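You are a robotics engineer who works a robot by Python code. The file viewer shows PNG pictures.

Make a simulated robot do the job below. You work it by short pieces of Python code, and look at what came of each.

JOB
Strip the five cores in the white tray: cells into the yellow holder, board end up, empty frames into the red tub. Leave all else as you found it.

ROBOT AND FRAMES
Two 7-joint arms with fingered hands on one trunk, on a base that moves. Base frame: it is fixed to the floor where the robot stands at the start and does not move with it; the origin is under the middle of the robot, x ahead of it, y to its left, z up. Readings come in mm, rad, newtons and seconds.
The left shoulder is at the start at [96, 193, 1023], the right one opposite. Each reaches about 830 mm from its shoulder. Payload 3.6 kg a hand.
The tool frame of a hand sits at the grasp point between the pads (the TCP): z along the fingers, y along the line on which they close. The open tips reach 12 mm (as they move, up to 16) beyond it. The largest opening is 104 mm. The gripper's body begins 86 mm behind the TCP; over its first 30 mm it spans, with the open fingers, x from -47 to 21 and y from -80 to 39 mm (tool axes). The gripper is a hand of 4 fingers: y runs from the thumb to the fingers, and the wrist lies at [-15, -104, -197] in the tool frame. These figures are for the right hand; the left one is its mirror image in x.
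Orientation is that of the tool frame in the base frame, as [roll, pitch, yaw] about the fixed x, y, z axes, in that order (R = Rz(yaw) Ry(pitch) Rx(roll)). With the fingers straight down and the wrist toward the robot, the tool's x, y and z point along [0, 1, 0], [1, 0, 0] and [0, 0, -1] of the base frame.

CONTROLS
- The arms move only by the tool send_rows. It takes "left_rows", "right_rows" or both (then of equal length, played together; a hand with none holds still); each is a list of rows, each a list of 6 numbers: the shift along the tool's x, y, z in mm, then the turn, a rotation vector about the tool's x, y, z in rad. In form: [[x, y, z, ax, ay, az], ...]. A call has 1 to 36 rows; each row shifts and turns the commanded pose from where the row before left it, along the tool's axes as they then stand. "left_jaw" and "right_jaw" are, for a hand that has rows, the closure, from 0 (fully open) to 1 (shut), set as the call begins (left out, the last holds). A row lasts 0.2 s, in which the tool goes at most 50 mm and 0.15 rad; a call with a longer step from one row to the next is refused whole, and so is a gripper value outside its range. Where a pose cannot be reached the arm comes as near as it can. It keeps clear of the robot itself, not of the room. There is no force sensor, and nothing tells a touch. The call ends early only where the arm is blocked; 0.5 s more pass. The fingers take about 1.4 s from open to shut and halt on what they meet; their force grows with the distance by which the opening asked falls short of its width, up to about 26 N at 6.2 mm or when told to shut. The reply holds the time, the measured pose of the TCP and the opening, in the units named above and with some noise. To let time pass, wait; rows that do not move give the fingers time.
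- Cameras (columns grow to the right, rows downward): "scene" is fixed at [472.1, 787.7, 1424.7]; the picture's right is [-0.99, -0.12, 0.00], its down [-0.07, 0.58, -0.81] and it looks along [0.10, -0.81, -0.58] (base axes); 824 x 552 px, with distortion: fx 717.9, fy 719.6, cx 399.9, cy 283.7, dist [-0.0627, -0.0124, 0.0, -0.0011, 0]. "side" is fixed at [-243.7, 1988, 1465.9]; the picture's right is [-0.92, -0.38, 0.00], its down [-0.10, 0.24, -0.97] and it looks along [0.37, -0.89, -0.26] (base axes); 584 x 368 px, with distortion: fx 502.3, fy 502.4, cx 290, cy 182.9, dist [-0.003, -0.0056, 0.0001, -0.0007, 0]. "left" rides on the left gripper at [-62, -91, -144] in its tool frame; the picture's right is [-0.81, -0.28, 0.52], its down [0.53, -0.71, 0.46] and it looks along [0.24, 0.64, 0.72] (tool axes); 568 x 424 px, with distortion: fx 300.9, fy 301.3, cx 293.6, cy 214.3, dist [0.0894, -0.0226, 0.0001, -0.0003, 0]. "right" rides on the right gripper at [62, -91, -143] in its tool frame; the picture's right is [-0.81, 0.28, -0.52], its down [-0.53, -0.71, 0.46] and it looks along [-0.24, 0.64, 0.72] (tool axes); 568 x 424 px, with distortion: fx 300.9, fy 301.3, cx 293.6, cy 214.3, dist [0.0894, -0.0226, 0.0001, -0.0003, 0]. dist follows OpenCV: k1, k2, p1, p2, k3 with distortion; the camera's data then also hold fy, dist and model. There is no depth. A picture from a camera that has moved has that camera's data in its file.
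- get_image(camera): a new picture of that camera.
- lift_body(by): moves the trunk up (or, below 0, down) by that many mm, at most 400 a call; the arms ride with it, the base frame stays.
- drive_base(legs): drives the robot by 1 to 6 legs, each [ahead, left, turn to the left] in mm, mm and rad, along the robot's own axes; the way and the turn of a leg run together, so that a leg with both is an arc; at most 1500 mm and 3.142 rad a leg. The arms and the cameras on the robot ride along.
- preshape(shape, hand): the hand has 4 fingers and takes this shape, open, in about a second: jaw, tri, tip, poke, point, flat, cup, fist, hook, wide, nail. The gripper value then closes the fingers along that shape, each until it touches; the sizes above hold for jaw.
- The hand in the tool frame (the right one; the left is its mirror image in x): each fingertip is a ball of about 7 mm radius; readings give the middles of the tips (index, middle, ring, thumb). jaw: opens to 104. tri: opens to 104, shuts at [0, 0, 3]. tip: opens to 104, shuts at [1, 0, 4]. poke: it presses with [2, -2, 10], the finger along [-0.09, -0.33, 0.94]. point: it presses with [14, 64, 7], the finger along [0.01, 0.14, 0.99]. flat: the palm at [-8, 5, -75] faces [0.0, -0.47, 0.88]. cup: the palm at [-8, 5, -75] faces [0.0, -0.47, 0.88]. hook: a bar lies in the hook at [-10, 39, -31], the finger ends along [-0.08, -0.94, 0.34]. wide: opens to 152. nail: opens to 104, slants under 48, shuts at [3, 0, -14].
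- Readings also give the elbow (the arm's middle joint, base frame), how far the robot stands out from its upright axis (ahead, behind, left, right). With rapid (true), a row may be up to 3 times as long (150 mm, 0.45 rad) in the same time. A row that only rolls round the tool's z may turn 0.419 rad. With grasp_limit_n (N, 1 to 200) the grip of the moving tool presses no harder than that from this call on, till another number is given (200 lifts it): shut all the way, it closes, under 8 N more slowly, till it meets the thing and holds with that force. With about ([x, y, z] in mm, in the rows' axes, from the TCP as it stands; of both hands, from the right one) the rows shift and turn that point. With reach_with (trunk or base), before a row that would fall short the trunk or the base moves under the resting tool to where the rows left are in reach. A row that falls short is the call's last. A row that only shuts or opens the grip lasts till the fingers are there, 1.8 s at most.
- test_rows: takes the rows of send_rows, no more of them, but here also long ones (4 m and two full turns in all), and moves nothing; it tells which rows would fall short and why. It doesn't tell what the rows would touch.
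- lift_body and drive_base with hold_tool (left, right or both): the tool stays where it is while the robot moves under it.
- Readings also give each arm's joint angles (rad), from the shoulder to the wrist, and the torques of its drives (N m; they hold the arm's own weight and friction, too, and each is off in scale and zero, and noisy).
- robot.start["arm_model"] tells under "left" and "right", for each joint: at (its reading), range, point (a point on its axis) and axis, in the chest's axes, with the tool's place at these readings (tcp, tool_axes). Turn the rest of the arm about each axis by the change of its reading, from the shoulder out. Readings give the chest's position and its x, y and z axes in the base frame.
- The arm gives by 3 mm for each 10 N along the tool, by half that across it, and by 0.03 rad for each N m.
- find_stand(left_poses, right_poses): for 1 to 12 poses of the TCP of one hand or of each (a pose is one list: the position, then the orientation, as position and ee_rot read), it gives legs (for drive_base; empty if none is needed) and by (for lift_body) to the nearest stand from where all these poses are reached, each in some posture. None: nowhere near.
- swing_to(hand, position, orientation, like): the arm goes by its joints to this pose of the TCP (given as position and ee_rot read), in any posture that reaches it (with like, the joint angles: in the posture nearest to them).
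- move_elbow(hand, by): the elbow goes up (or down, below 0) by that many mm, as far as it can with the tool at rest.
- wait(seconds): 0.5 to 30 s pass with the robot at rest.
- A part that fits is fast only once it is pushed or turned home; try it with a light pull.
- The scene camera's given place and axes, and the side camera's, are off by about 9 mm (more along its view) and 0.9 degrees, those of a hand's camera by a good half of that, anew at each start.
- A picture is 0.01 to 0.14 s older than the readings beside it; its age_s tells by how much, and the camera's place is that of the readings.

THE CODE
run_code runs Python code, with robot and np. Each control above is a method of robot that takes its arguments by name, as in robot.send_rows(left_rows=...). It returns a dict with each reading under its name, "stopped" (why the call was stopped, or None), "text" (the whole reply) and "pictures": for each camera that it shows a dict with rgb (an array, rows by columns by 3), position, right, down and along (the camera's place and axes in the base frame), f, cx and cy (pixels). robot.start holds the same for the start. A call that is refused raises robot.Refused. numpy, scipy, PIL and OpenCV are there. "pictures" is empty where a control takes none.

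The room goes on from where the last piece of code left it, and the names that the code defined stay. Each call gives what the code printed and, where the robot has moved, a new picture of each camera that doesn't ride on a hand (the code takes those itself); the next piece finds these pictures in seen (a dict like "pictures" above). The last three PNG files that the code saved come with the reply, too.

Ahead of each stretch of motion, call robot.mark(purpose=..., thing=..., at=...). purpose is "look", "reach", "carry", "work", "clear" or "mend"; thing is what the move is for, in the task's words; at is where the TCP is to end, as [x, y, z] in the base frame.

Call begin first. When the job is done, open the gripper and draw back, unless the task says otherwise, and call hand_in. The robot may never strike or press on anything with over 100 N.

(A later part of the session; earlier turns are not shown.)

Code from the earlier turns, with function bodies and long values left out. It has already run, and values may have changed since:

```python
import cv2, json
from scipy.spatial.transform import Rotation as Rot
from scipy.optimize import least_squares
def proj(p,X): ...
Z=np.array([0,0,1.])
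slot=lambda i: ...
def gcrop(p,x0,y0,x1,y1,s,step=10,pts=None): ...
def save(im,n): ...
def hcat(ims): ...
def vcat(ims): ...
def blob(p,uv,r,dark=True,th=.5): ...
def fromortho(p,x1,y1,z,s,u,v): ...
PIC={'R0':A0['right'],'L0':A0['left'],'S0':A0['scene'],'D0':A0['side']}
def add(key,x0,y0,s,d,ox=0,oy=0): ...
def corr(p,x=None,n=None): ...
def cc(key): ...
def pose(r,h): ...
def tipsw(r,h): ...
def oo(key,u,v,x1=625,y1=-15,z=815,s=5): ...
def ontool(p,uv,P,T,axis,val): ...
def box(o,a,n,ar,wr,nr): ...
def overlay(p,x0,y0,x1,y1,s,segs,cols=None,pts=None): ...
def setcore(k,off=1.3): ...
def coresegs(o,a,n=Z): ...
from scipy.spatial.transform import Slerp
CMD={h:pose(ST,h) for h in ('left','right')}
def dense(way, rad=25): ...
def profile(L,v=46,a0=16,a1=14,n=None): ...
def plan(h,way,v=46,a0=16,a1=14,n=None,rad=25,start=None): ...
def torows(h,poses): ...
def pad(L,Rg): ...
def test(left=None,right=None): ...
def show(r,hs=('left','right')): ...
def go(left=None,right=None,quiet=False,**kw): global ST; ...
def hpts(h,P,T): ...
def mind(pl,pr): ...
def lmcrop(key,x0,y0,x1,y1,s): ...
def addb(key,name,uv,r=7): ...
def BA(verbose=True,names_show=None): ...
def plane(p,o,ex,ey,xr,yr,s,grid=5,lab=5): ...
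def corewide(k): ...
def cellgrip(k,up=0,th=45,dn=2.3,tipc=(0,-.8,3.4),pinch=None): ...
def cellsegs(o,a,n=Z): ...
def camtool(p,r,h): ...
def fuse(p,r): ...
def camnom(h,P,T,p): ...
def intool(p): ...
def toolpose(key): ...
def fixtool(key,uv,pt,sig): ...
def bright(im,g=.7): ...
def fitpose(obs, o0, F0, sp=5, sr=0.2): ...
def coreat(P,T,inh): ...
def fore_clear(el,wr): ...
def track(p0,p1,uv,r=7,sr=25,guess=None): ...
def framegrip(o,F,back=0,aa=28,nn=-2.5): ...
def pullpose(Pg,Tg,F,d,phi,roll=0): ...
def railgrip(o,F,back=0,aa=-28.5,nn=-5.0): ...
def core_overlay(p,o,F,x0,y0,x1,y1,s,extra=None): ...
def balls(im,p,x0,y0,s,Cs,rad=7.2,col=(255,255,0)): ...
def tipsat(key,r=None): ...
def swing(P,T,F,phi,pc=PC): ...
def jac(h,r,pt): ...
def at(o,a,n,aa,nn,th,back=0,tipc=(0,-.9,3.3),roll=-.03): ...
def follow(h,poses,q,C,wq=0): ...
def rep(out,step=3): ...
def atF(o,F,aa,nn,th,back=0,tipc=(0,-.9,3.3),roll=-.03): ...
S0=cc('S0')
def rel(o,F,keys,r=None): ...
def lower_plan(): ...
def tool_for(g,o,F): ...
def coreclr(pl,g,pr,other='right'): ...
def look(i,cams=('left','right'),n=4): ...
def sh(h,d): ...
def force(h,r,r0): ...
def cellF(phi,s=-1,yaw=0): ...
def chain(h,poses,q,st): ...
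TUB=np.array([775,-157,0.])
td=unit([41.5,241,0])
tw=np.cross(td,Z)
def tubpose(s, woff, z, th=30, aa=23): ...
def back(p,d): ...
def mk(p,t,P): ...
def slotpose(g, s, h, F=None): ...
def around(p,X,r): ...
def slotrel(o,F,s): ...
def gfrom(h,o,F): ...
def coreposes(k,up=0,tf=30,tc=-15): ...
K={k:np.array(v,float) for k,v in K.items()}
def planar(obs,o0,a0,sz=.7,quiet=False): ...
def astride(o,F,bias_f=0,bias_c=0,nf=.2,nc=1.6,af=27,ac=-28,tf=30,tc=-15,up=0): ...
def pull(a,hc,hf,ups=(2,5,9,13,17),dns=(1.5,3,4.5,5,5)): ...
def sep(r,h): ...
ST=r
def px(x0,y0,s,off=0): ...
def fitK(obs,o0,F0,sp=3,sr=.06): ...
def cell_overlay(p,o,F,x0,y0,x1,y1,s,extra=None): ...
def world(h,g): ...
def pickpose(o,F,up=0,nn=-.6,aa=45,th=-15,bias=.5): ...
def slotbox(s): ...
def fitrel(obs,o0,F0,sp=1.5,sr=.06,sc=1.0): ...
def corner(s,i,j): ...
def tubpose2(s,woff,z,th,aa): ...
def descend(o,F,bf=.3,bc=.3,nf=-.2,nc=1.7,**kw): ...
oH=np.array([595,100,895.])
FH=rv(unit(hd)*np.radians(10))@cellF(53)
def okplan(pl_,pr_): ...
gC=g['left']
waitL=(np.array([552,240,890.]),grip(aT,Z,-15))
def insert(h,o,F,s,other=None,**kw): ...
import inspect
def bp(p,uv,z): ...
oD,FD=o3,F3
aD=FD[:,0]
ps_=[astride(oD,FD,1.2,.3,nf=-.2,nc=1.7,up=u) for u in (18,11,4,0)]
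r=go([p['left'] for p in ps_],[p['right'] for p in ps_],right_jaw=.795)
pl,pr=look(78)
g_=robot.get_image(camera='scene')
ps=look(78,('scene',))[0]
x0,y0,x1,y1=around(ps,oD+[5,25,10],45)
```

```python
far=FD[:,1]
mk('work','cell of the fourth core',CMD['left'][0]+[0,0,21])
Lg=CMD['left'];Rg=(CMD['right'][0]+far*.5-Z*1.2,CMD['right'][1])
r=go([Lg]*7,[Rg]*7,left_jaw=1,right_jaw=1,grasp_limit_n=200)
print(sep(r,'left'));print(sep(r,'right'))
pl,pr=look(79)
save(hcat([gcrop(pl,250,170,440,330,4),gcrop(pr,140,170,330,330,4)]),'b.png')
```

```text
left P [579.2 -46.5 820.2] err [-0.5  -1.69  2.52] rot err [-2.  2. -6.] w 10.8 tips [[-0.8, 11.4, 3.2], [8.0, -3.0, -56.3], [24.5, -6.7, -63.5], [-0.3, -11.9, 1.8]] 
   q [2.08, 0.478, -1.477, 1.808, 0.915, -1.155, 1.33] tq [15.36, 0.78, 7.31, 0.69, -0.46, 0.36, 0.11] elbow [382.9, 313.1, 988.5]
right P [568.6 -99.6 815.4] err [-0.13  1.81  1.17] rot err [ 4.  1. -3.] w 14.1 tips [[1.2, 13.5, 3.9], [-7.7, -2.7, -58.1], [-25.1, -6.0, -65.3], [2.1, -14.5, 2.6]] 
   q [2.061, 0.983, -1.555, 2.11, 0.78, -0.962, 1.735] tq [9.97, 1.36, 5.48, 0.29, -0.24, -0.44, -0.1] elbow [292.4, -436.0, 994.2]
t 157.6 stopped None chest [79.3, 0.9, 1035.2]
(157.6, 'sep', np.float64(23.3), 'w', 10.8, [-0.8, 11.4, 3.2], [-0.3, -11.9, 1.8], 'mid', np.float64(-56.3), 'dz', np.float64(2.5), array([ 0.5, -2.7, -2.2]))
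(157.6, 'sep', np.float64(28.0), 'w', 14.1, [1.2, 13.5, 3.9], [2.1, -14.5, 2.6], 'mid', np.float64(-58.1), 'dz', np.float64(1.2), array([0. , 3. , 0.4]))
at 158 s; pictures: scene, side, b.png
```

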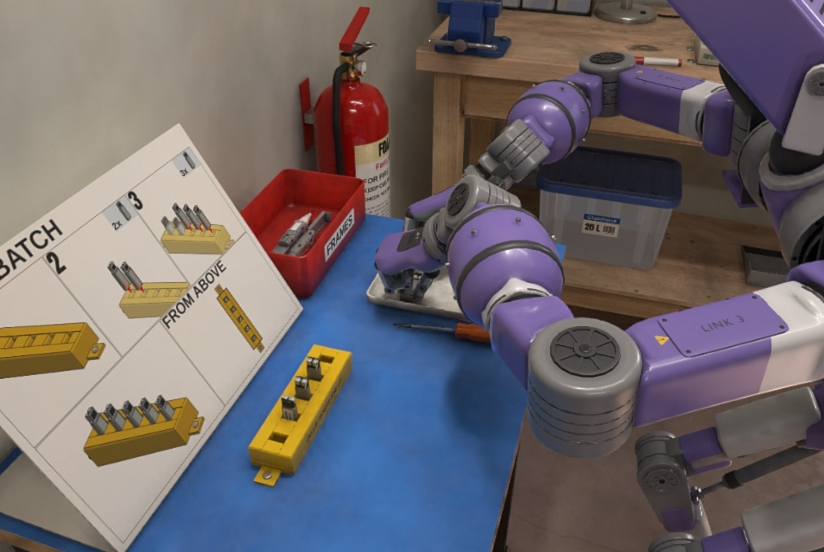

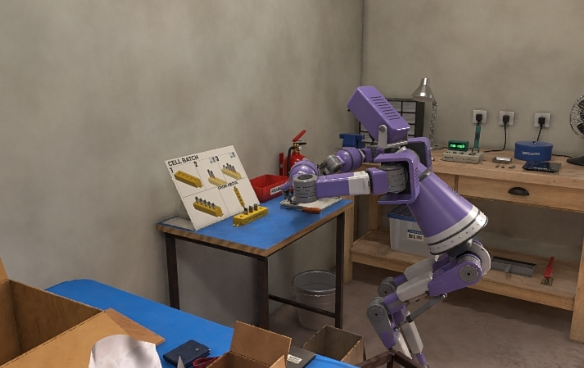

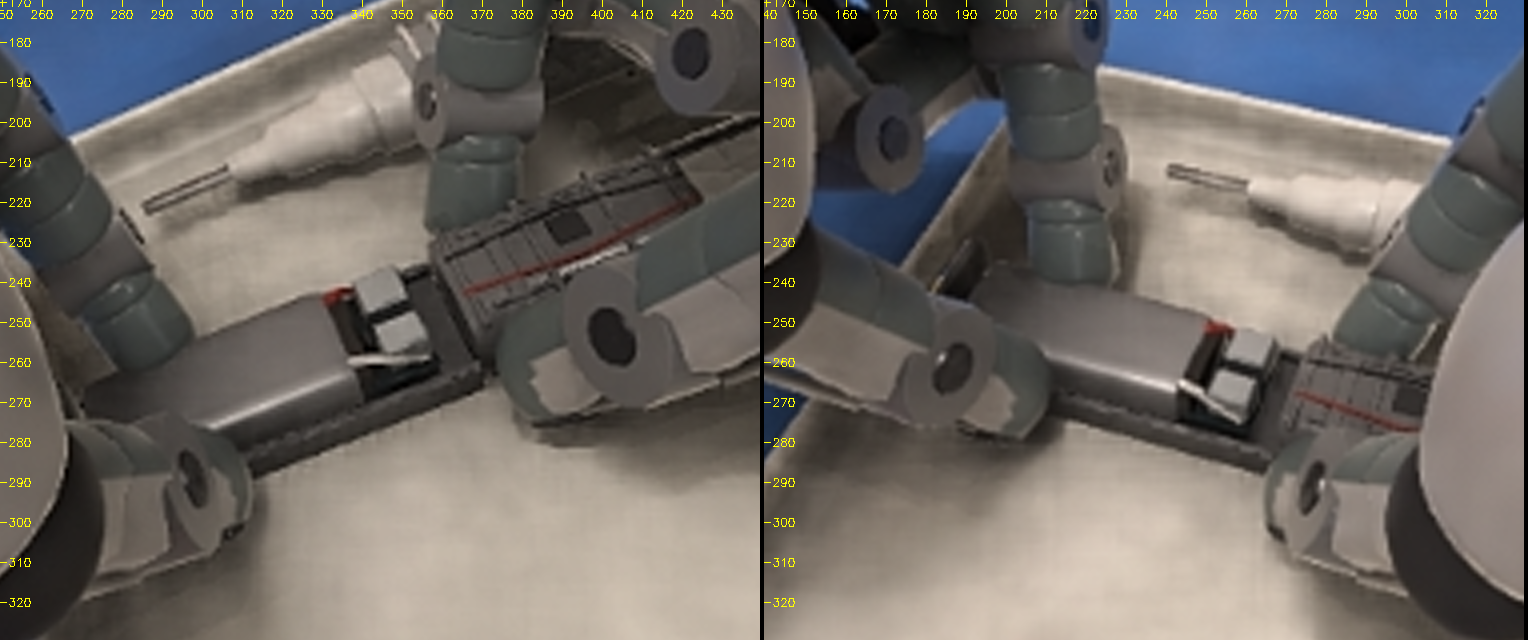

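```python
fl=px(250,170,4); fr=px(140,170,4,764)
obs=[('L79','cf',fl(379,290)),('L79','cn',fl(401,331)),('L79','white',fl(350,359)),('L79','red',fl(333,296)),('L79','chip',fl(568,226)),
('R79','cf',fr(1248,345)),('R79','cn',fr(1235,389)),('R79','white',fr(1183,385)),('R79','red',fr(1213,327))]
o_,F_,g_=fitrel(obs,oD,FD,sp=1.5,sr=.02)
ims=[]
for k in ('L66','L79'): ims.append(gcrop(cc(k),260,210,370,320,6))
save(hcat(ims),'a.png')
ims=[]
for k in ('R66','R79'): ims.append(gcrop(cc(k),165,200,285,300,6))
save(hcat(ims),'b.png')
print(PIC['L66']['rd']['left_fingertips'],PIC['L67']['rd']['left_fingertips'])
```

```text
res [ 0.7 -0.9  0.5 -0.2  0.7  0.  -1.5  0.6 -0.4  0.5  1.2  0.6 -0.  -0.  -0.2 -0.6 -0.9 -0. ] shifts [-0.2 -0.3 -0.3  0.3 -0.4  0.3] moved [-1.6 -0.4  0. ] [ 0.  -1.2 -0.8]
left tips in thing [[-26.1, 10.6, 5.2], [-26.5, -12.8, 5.8]] true-cmd [-0.4  0.5  2.1]
right tips in thing [[26.0, 13.5, 0.4], [25.9, -14.5, 1.3]] true-cmd [0.2 1.4 1.8]
[[-1.0, 12.5, 3.9], [9.3, -3.5, -53.6], [24.9, -7.2, -62.2], [0.2, -11.6, 2.6]] [[-1.0, 12.5, 3.9], [7.5, -3.5, -58.9], [25.4, -3.9, -66.0], [-1.1, -11.8, 2.0]]
at 158 s; pictures: a.png, b.png
```

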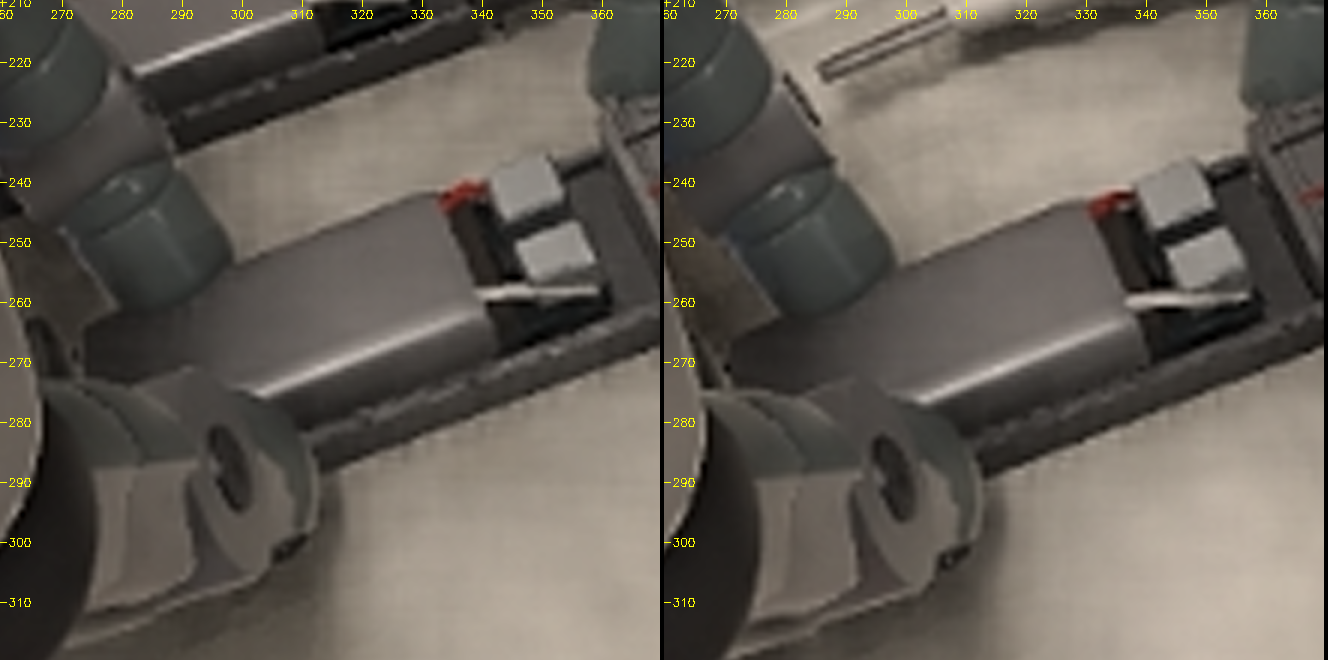

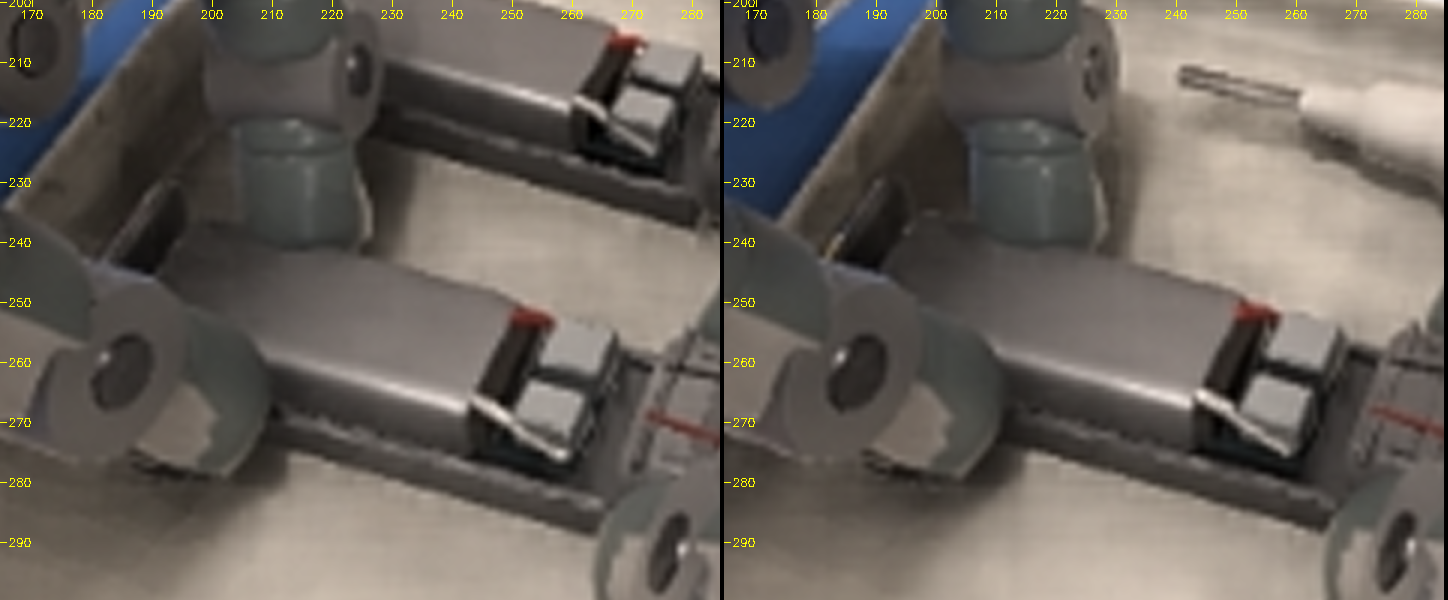

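```python
r=pull(aD,'left','right',ups=(.3,.8,1.5,2.5,4,8,15,21),dns=(0,.3,.8,1.5,2.5,4,5.5,5.5))
print(sep(r,'left'));print(sep(r,'right'))
pl,pr=look(80)
save(hcat([gcrop(pl,250,190,410,330,5),gcrop(pr,150,160,310,310,5)]),'b.png')
```

```text
left P [579.2 -41.8 839.1] err [-0.96  0.55  0.57] rot err [-2.  2. -4.] w 10.7 tips [[-0.8, 11.4, 3.2], [7.8, -3.0, -60.0], [25.3, -5.3, -64.9], [-0.3, -11.9, 1.8]] 
   q [2.108, 0.483, -1.45, 1.81, 0.956, -1.182, 1.307] tq [14.45, -0.26, 6.78, 0.69, -0.49, 0.54, 0.11] elbow [383.0, 311.0, 998.8]
right P [569.  -99.6 814.6] err [0.12 1.01 5.81] rot err [ 5.  0. -1.] w 14.2 tips [[1.2, 13.5, 3.9], [-7.6, -1.7, -57.4], [-24.8, -3.7, -66.2], [2.1, -14.5, 2.6]] 
   q [2.058, 0.983, -1.553, 2.107, 0.777, -0.958, 1.735] tq [7.25, 0.0, 2.59, 0.46, 0.35, -0.72, -0.23] elbow [291.9, -437.1, 992.5]
t 160.1 stopped None chest [78.9, 0.3, 1036.1]
(160.1, 'sep', np.float64(23.3), 'w', 10.7, [-0.8, 11.4, 3.2], [-0.3, -11.9, 1.8], 'mid', np.float64(-60.0), 'dz', np.float64(0.6), array([-0.9,  0.1,  0.3]))
(160.1, 'sep', np.float64(28.0), 'w', 14.2, [1.2, 13.5, 3.9], [2.1, -14.5, 2.6], 'mid', np.float64(-57.4), 'dz', np.float64(5.8), array([-1.1,  0.1,  7.2]))
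at 160 s; pictures: scene, side, b.png
```

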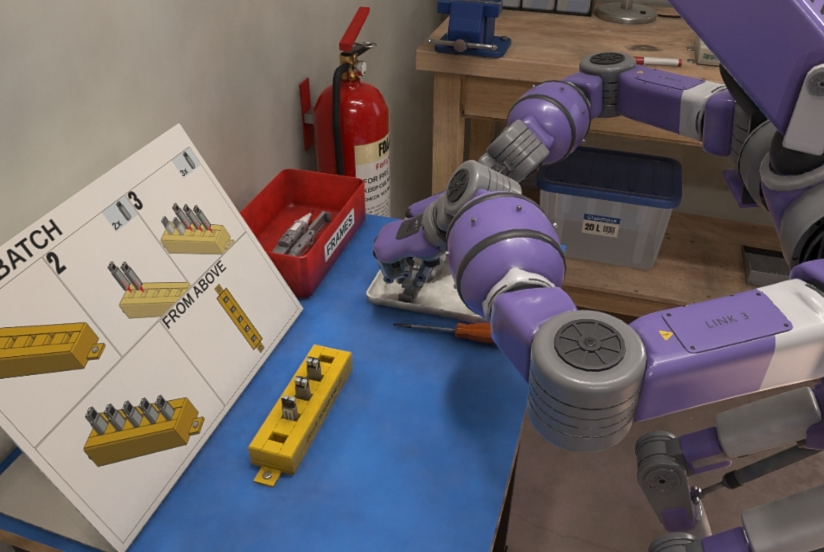

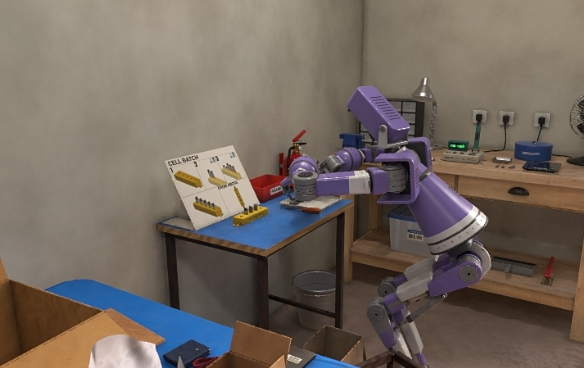

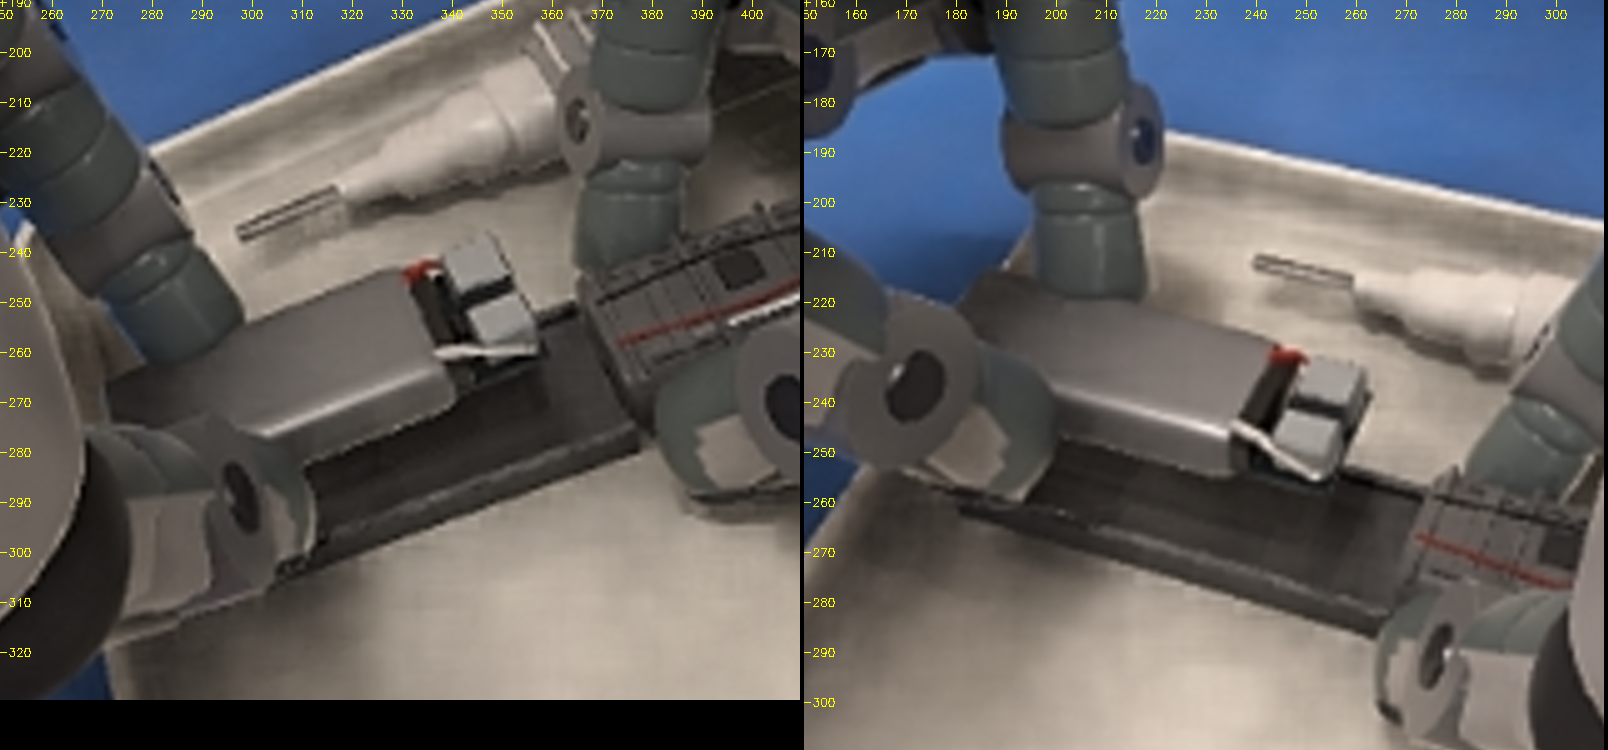

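```python
fl=px(250,190,5); fr=px(150,160,5,804)
obs=[('L80','cf',fl(477,262)),('L80','cn',fl(503,321)),('L80','white',fl(437,353)),('L80','red',fl(413,273)),
('R80','cf',fr(1332,379)),('R80','cn',fr(1311,435)),('R80','white',fr(1234,426)),('R80','red',fr(1279,354))]
o0=tipsat('L80')[[0,3]].mean(0)+FD@[27.5,0,-4]
oc,Fc,g_=fitrel(obs,o0,FD)
gD=g_['left']
print('gC',gC[0].round(1),gC[1].round(2));print('gD',gD[0].round(1),gD[1].round(2))
ps=look(80,('scene',))[0]
print(TUB,td,tw)
save(hcat([cell_overlay(pl,oc,Fc,250,190,410,330,5),cell_overlay(pr,oc,Fc,150,160,310,310,5)]),'a.png')
pts=[proj(ps,TUB+tw*w+td*d+Z*812)[0] for w in (-30,0,30) for d in (-86,0,86)]
save(gcrop(ps,230,160,380,310,6,pts=pts),'b.png')
```

```text
res [ 0.4 -0.1  0.  -0.4  0.3  0.2 -0.8  0.3  0.5  0.4 -0.8 -0.   0.5 -0.2 -0.2 -0.1] shifts [ 0.2 -0.1  0.3 -0.3 -0.5 -0.5] moved [-1.3  0.1  0.4] [ 1.8 -1.3 -3.1]
left tips in thing [[-26.3, 10.4, 3.9], [-25.8, -12.9, 5.2]] true-cmd [-0.1  0.1 -0.4]
right tips in thing [[28.0, 13.8, -19.9], [28.9, -14.2, -18.2]] true-cmd [-0.7  0.3  6.7]
gC [-26.7  -1.1  14.2] [[-0.97 -0.03 -0.25]
 [-0.04  1.    0.04]
 [ 0.25  0.05 -0.97]]
gD [-24.8  -0.5  13.1] [[-0.97 -0.06 -0.24]
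 [-0.06  1.   -0.  ]
 [ 0.24  0.01 -0.97]]
[ 775. -157.    0.] [0.17 0.99 0.  ] [ 0.99 -0.17  0.  ]
at 160 s; pictures: a.png, b.png
```

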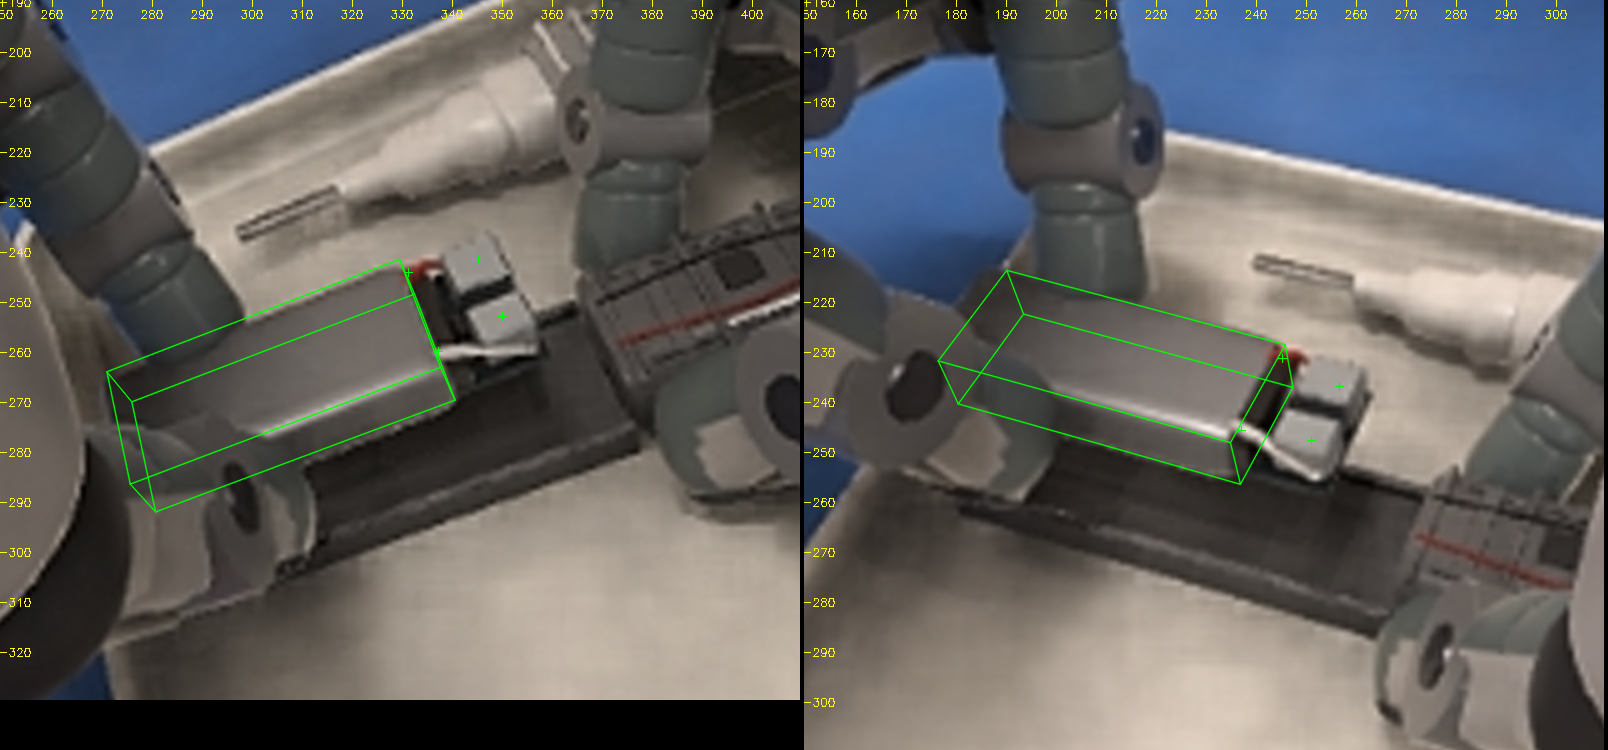

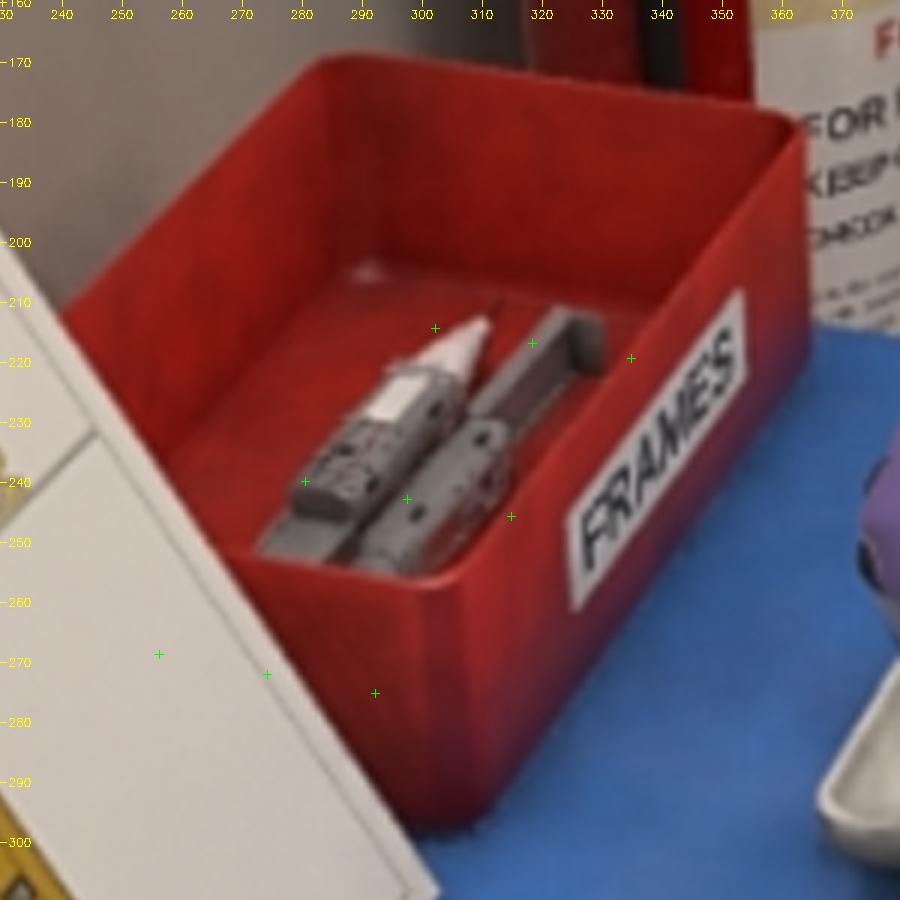

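```python
p=cc('R69');
pts=[proj(p,TUB+tw*w+td*d+Z*812)[0] for w in (-30,0,30) for d in (-86,0,86)]
save(gcrop(p,100,100,500,400,3,20,pts=pts),'a.png')
p=cc('R63');
pts=[proj(p,TUB+tw*w+td*d+Z*812)[0] for w in (-30,0,30) for d in (-86,0,86)]
save(gcrop(p,100,100,500,400,3,20,pts=pts),'b.png')
print([n for n in ('oH','FH','tubR','Rh','waitL','oh','Fh','pre') if n in globals()],oH,waitL[0])
```

```text
['oH', 'FH', 'tubR', 'Rh', 'waitL', 'oh', 'Fh', 'pre'] [595. 100. 895.] [552. 240. 890.]
at 160 s; pictures: a.png, b.png
```

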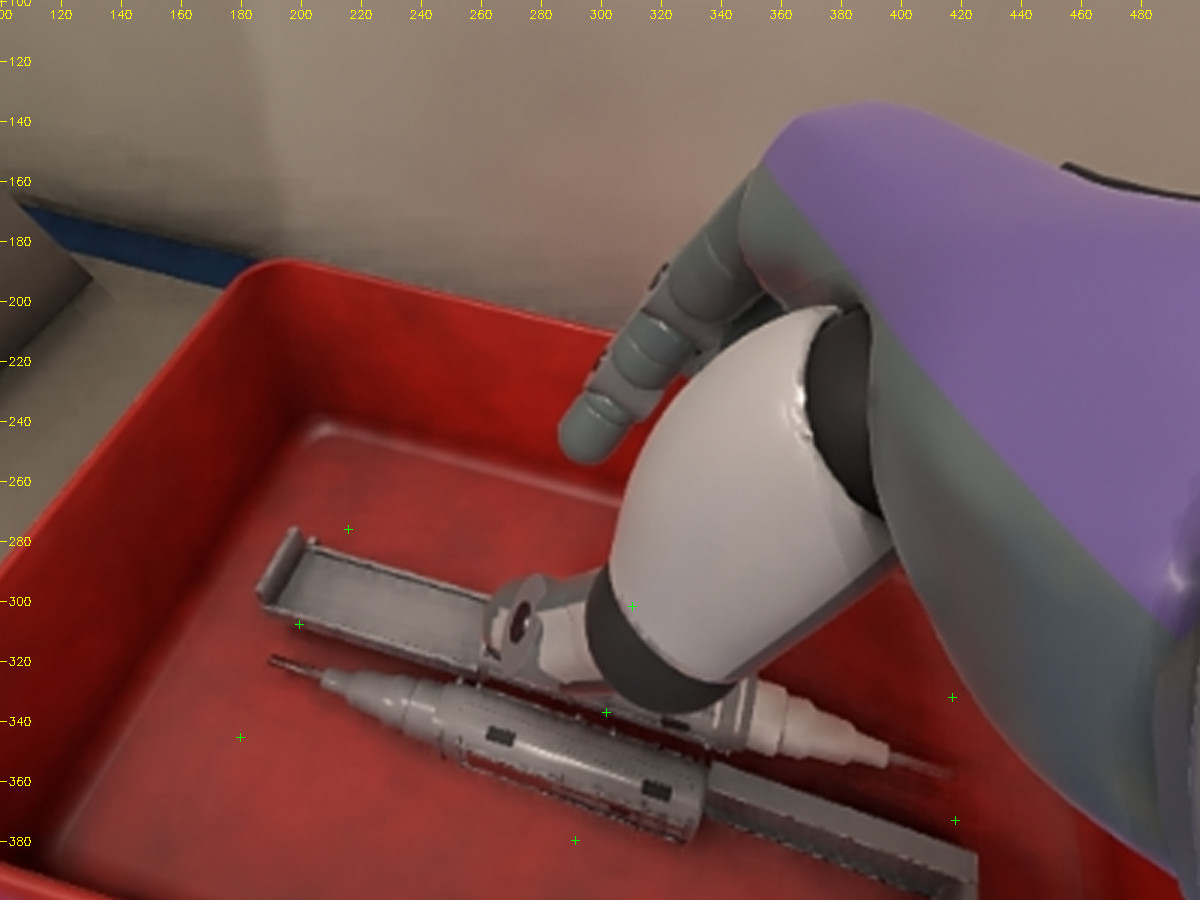

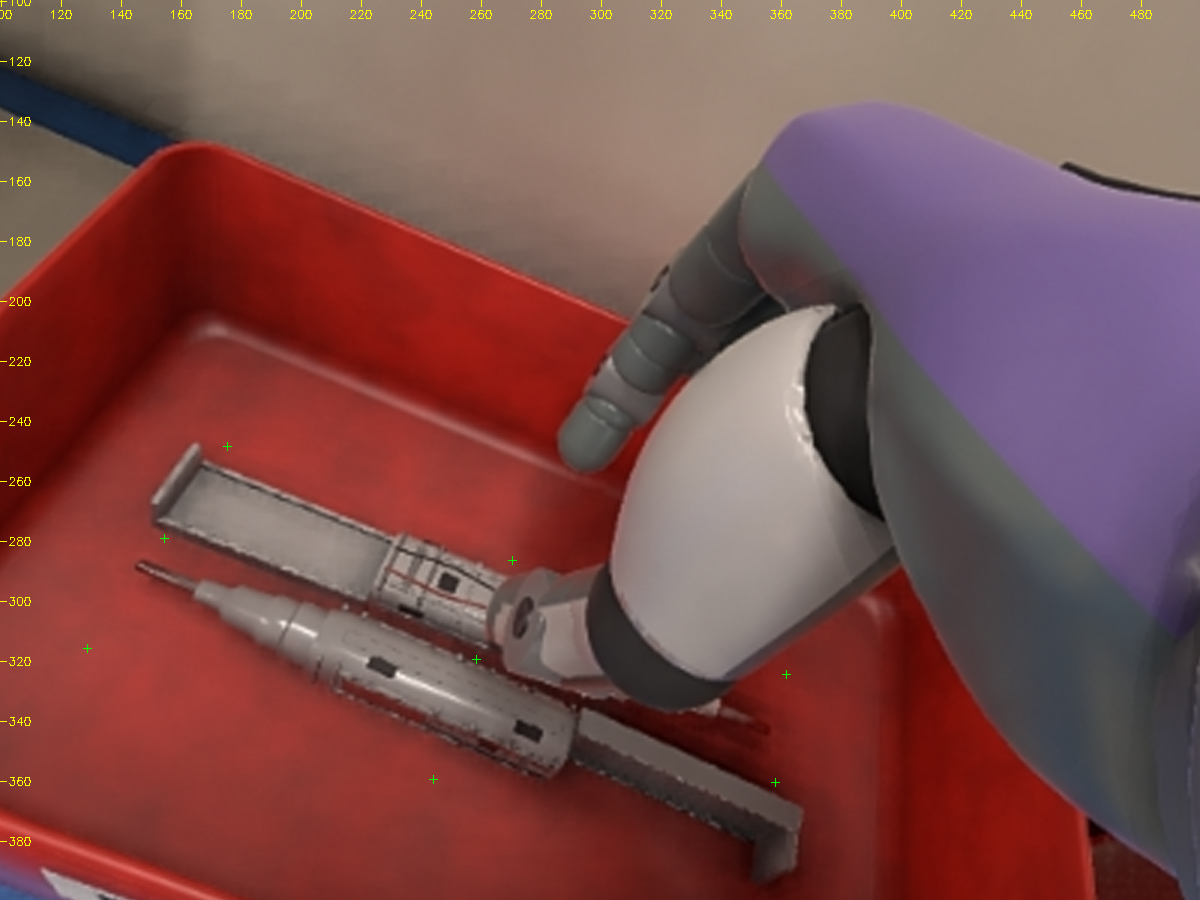

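```python
Sk=sorted([k for k in PIC if k[0]=='S' and k[1:].isdigit()],key=lambda k:int(k[1:]));print([(k,round(PIC[k]['rd']['clock'],1)) for k in Sk if 'rd' in PIC[k]])
print([k for k in PIC if k[0]=='R' and k[1:].isdigit() and int(k[1:])>58])
ks=[k for k in Sk if int(k[1:])>=55]
ims=[]
for k in ks:
    im=gcrop(dict(S0,rgb=PIC[k]['rgb']),255,195,345,270,4,0);cv2.putText(im,k,(5,20),0,.7,(255,255,0),2);ims.append(im)
rows=[hcat(ims[i:i+4]) for i in range(0,len(ims),4)];W=max(r_.shape[1] for r_ in rows)
save(np.vstack([np.pad(r_,((0,4),(0,W-r_.shape[1]),(0,0))) for r_ in rows]),'a.png')
save(hcat([PIC['R68']['rgb'] if 'R68' in PIC else PIC['L68']['rgb'],PIC['R69']['rgb']]),'b.png')
```

```text
[('S29', 52.4), ('S30', 55.3), ('S38', 69.8), ('S41', 77.2), ('S42', 78.2), ('S43', 79.6), ('S44', 82.1), ('S55', 104.7), ('S58', 111.4), ('S59', 112.4), ('S60', 114.6), ('S61', 118.5), ('S70', 140.5), ('S73', 147.2), ('S74', 148.2), ('S75', 149.5), ('S76', 152.0), ('S77', 154.4), ('S78', 155.7), ('S80', 160.1)]
['R59', 'R60', 'R61', 'R62', 'R63', 'R64', 'R65', 'R66', 'R67', 'R68', 'R69', 'R70', 'R71', 'R72', 'R73', 'R77', 'R78', 'R79', 'R80']
at 160 s; pictures: a.png, b.png
```

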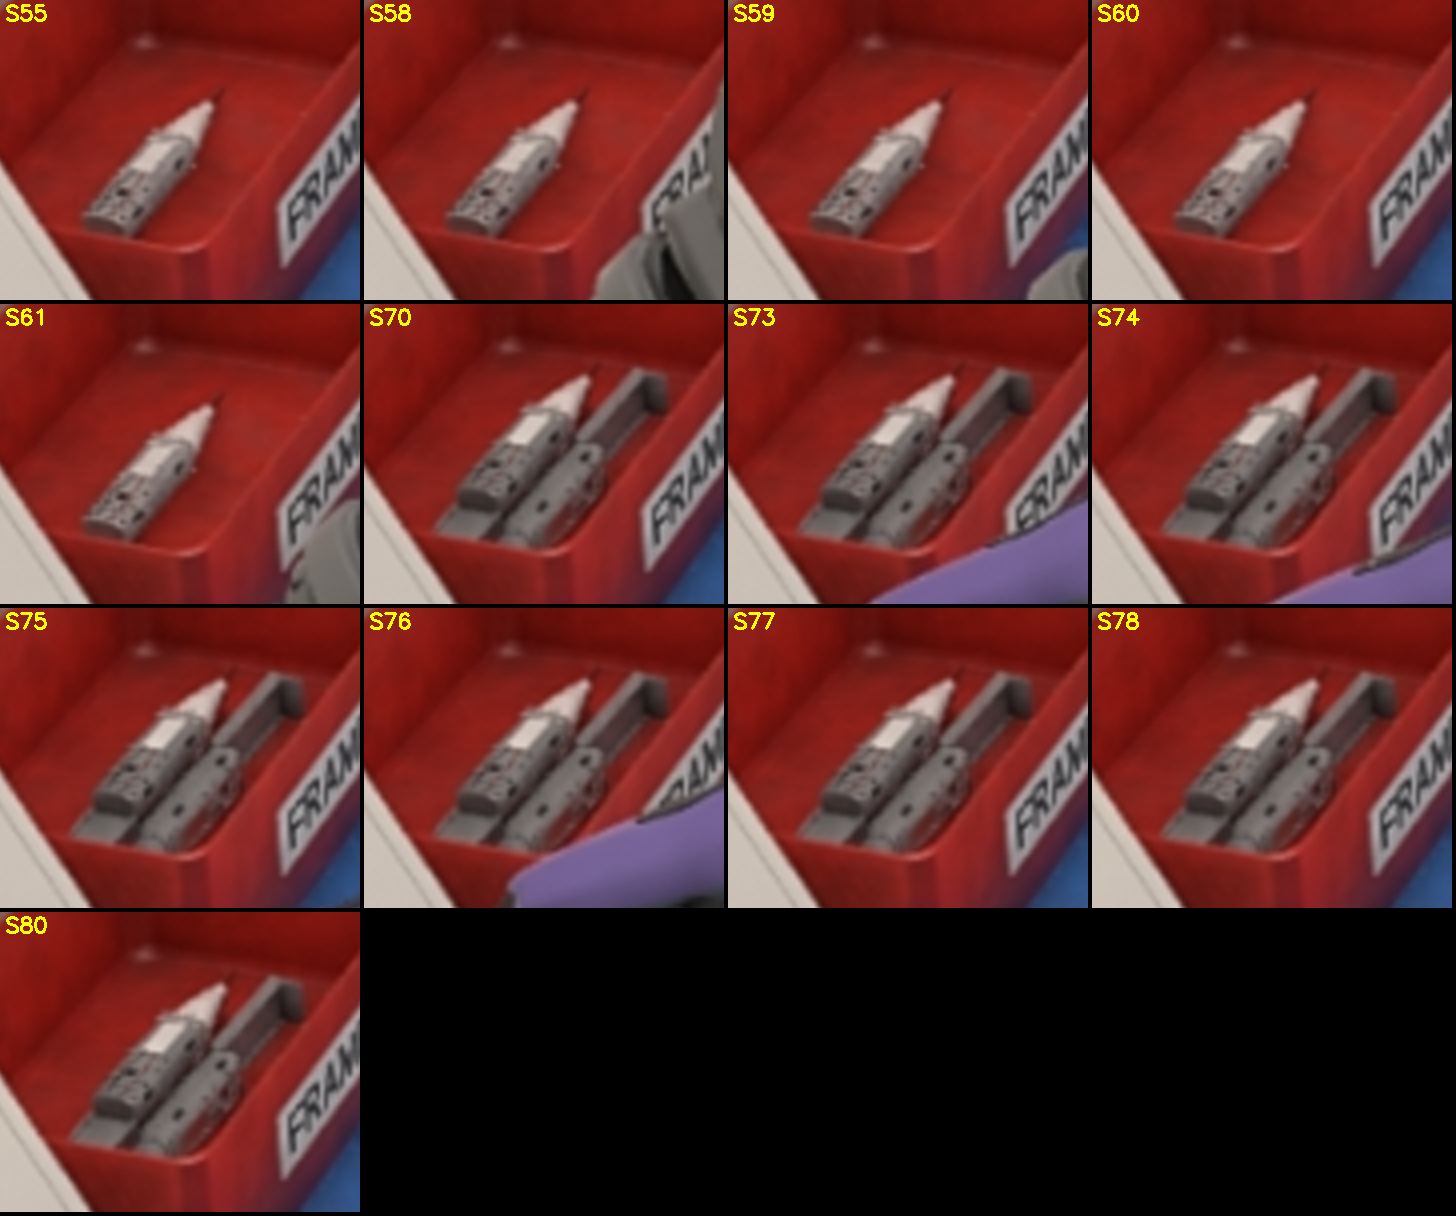

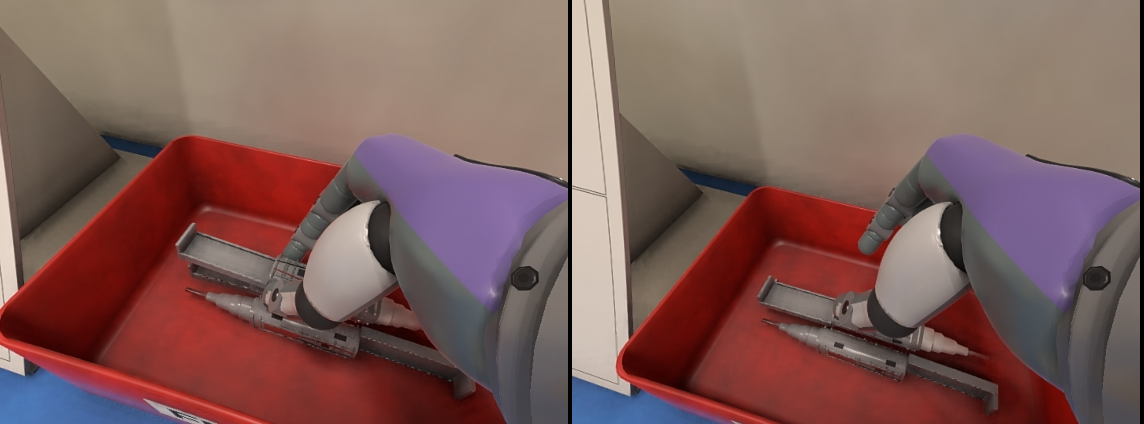

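```python
def tri(obs,x0):
    s=least_squares(lambda x:np.concatenate([proj(p,x)[0]-np.array(uv) for p,uv in obs]),x0);return s.x,s.fun.round(1)
TF=np.array([td,tw,Z]).T
X,res=tri([(cc('R69'),(396,351)),(ps,(311,213))],TUB+Z*820);print('C nose',X.round(1),((X-TUB)@TF).round(1),res)
X,res=tri([(cc('R63'),(348,340)),(dict(S0),(308,220.5))],TUB+Z*820);print('A nose',X.round(1),((X-TUB)@TF).round(1),res)
for nm,k,uv in [('A tail','R63',(158,262)),('C tail','R69',(194,289)),('B nose','R63',(165,296)),('B nose','R69',(207,326))]:
    print(nm,[((bp(cc(k),uv,z)-TUB)@TF).round(0).tolist() for z in (812,820,828)])
save(gcrop(cc('R69'),170,260,430,400,6,20),'a.png')
```

```text
C nose [ 766.9 -222.4  829.7] [-65.9   3.1 829.7] [ 0.  -0.   0.1  0. ]
A nose [ 776.6 -236.4  806.3] [-77.9  15.  806.3] [ 0.  -0.3  0.6  0.2]
A tail [[91.0, 14.0, 812.0], [245.0, -172.0, 820.0], [237.0, -169.0, 828.0]]
C tail [[98.0, 14.0, 812.0], [220.0, -225.0, 820.0], [212.0, -220.0, 828.0]]
B nose [[72.0, -9.0, 812.0], [172.0, -196.0, 820.0], [166.0, -192.0, 828.0]]
B nose [[73.0, -12.0, 812.0], [123.0, -228.0, 820.0], [119.0, -224.0, 828.0]]
at 160 s; pictures: a.png
```

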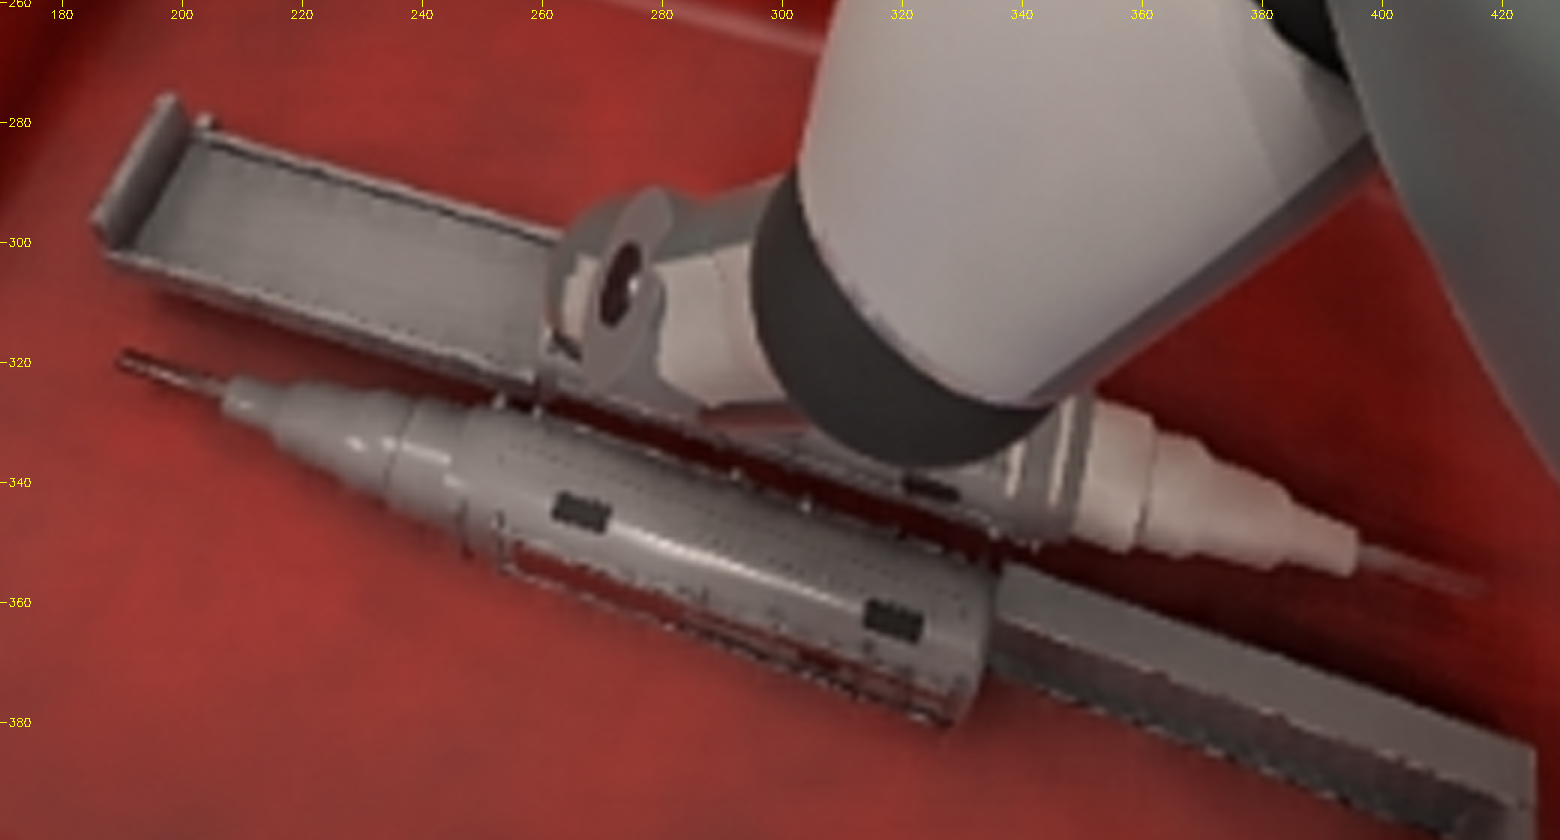

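```python
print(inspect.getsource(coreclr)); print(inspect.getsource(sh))
oH=np.array([592.,70,895]);LH=tool_for(gD,oH,FH)
tubR=tubpose2(-1,13,846,30,26)
c=CMD['right'];u0=(np.array([c[0][0],c[0][1],ST['right_position'][2]-.7]),c[1])
mid=(np.array([625,-118,912.]),Slerp([0,1],Rot.from_matrix([c[1],tubR[1]]))(.5).as_matrix()) if 'Rot' in globals() else None
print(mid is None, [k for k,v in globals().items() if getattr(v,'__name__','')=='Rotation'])
```

```text
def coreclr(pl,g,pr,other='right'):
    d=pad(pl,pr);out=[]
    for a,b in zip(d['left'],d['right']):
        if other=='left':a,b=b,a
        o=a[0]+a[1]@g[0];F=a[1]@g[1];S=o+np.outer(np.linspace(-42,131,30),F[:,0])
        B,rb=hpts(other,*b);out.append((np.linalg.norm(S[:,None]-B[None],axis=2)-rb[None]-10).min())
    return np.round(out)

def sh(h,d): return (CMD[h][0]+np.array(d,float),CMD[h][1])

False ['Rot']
at 160 s; pictures: none, as the robot has not moved
```

```python
def add(p,d): return (p[0]+np.array(d,float),p[1])
P_,T_=toolpose('R80');gF=(T_.T@(oD+FD@[-1.6,-.4,0]-P_),T_.T@FD)
pr_=[u0,u0]+plan('right',[add(u0,[1,-8,32]),mid,add(tubR,[-22,0,66]),add(tubR,[0,0,36]),tubR],start=u0)
c=CMD['left']
pl_=plan('left',[add(c,[0,14,24]),LH],n=len(pr_)-3)
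print(len(pr_),len(pl_),tubR[0],LH[0]);print(okplan(pl_,pr_));print(mind(pl_,pr_));print(coreclr(pr_,gF,pl_,'left') if False else coreclr(pl_,gF,pr_,'left'))
for p in pr_:
    o=p[0]+p[1]@gF[0];F=p[1]@gF[1];A=np.array([o+F[:,0]*s_-Z*9 for s_ in (-42,131)]);print(((A-TUB)@TF).round().tolist())
test(pl_,pr_)
```

```text
12 10 [ 793.5  -143.23  849.11] [591.79  92.23 877.88]
[('left', np.float64(0.0), np.float64(0.68), 152), ('right', np.float64(0.0), np.float64(0.4), 173)]
True
[ 26.  54.  79.  94. 117. 148. 184. 220. 251. 264. 255. 249.]
[ 16.  30.  27.  32.  58.  92. 130. 170. 208. 228. 232. 233.]
[[91.0, -211.0, 801.0], [-82.0, -213.0, 802.0]]
[[91.0, -211.0, 801.0], [-82.0, -213.0, 802.0]]
[[88.0, -210.0, 816.0], [-85.0, -212.0, 816.0]]
[[84.0, -200.0, 843.0], [-89.0, -202.0, 844.0]]
[[84.0, -173.0, 875.0], [-89.0, -175.0, 876.0]]
[[84.0, -140.0, 899.0], [-89.0, -141.0, 900.0]]
[[84.0, -98.0, 900.0], [-89.0, -98.0, 901.0]]
[[84.0, -55.0, 901.0], [-89.0, -55.0, 902.0]]
[[84.0, -13.0, 901.0], [-89.0, -13.0, 902.0]]
[[87.0, 13.0, 875.0], [-86.0, 14.0, 876.0]]
[[88.0, 17.0, 849.0], [-85.0, 17.0, 850.0]]
[[88.0, 17.0, 836.0], [-85.0, 17.0, 837.0]]
12 rows: every row is in reach
left fingertips at the last pose, as now bent (base frame): [[603.0, 86.0, 875.0], [601.0, 148.0, 895.0], [598.0, 161.0, 883.0], [580.0, 92.0, 881.0]]
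right fingertips at the last pose, as now bent (base frame): [[807.0, -142.0, 846.0], [784.0, -177.0, 894.0], [779.0, -195.0, 893.0], [779.0, -137.0, 847.0]]
at 160 s; pictures: scene, side
```

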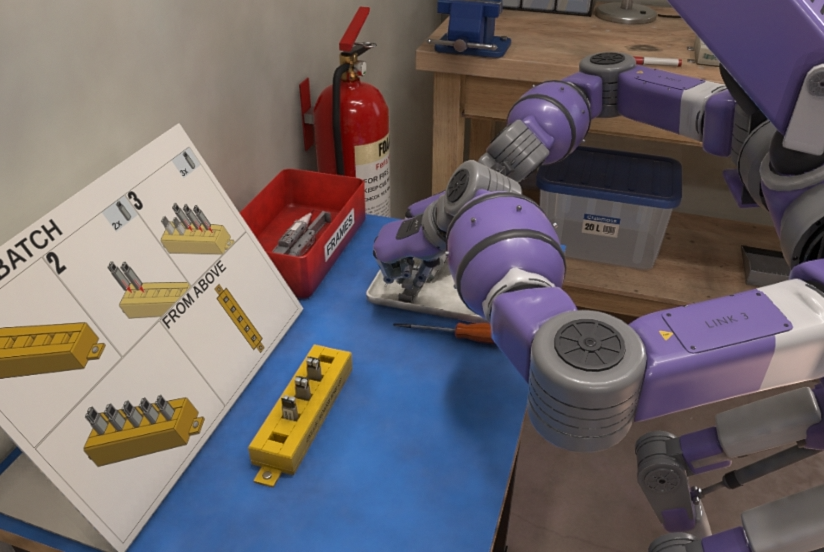

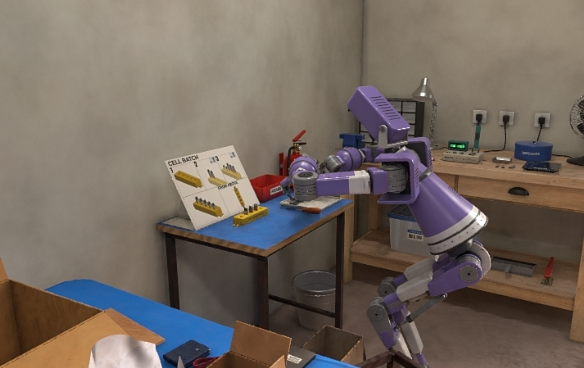

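```python
mk('carry','empty frame of the fourth core',tubR[0])
r0=ST
r=go(pl_,pr_,grasp_limit_n=12)
print(sep(r,'left'));print(sep(r,'right'))
pl,pr=look(81)
oc,Fc=world('left',gD)
save(hcat([cell_overlay(pl,oc,Fc,250,190,410,330,4),gcrop(pr,120,150,500,400,2.4,20)]),'b.png')
```

```text
left P [591.9  90.7 879.8] err [ 0.11 -1.53  1.92] rot err [ 1.  3. -2.] w 11.4 tips [[-1.4, 13.0, 4.1], [7.9, -2.1, -58.8], [26.2, -3.7, -65.7], [-0.9, -13.1, 1.9]] 
   q [1.717, 0.946, -1.052, 1.651, 1.955, -0.752, 0.761] tq [13.33, 3.5, 6.86, 2.22, 0.41, 0.63, 0.18] elbow [280.9, 432.6, 937.4]
right P [ 793.  -141.7  847.1] err [-0.5   1.53 -2.01] rot err [ 2. -1. -6.] w 16.0 tips [[1.2, 14.1, 3.7], [-8.8, -2.2, -59.3], [-24.8, -3.7, -66.2], [0.8, -15.7, 2.6]] 
   q [2.124, 0.473, -1.41, 0.852, 1.447, -0.777, 0.73] tq [19.87, 0.35, 6.35, 1.44, 0.13, 0.75, 0.07] elbow [387.7, -308.6, 1002.7]
t 163.5 stopped None chest [80.8, -0.3, 1034.8]
(163.5, 'sep', np.float64(26.2), 'w', 11.4, [-1.4, 13.0, 4.1], [-0.9, -13.1, 1.9], 'mid', np.float64(-58.8), 'dz', np.float64(1.9), array([10. , -8.9, -2.1]))
(163.5, 'sep', np.float64(29.8), 'w', 16.0, [1.2, 14.1, 3.7], [0.8, -15.7, 2.6], 'mid', np.float64(-59.3), 'dz', np.float64(-2.0), array([  4.4,   2.2, -12.3]))
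at 164 s; pictures: scene, side, b.png
```

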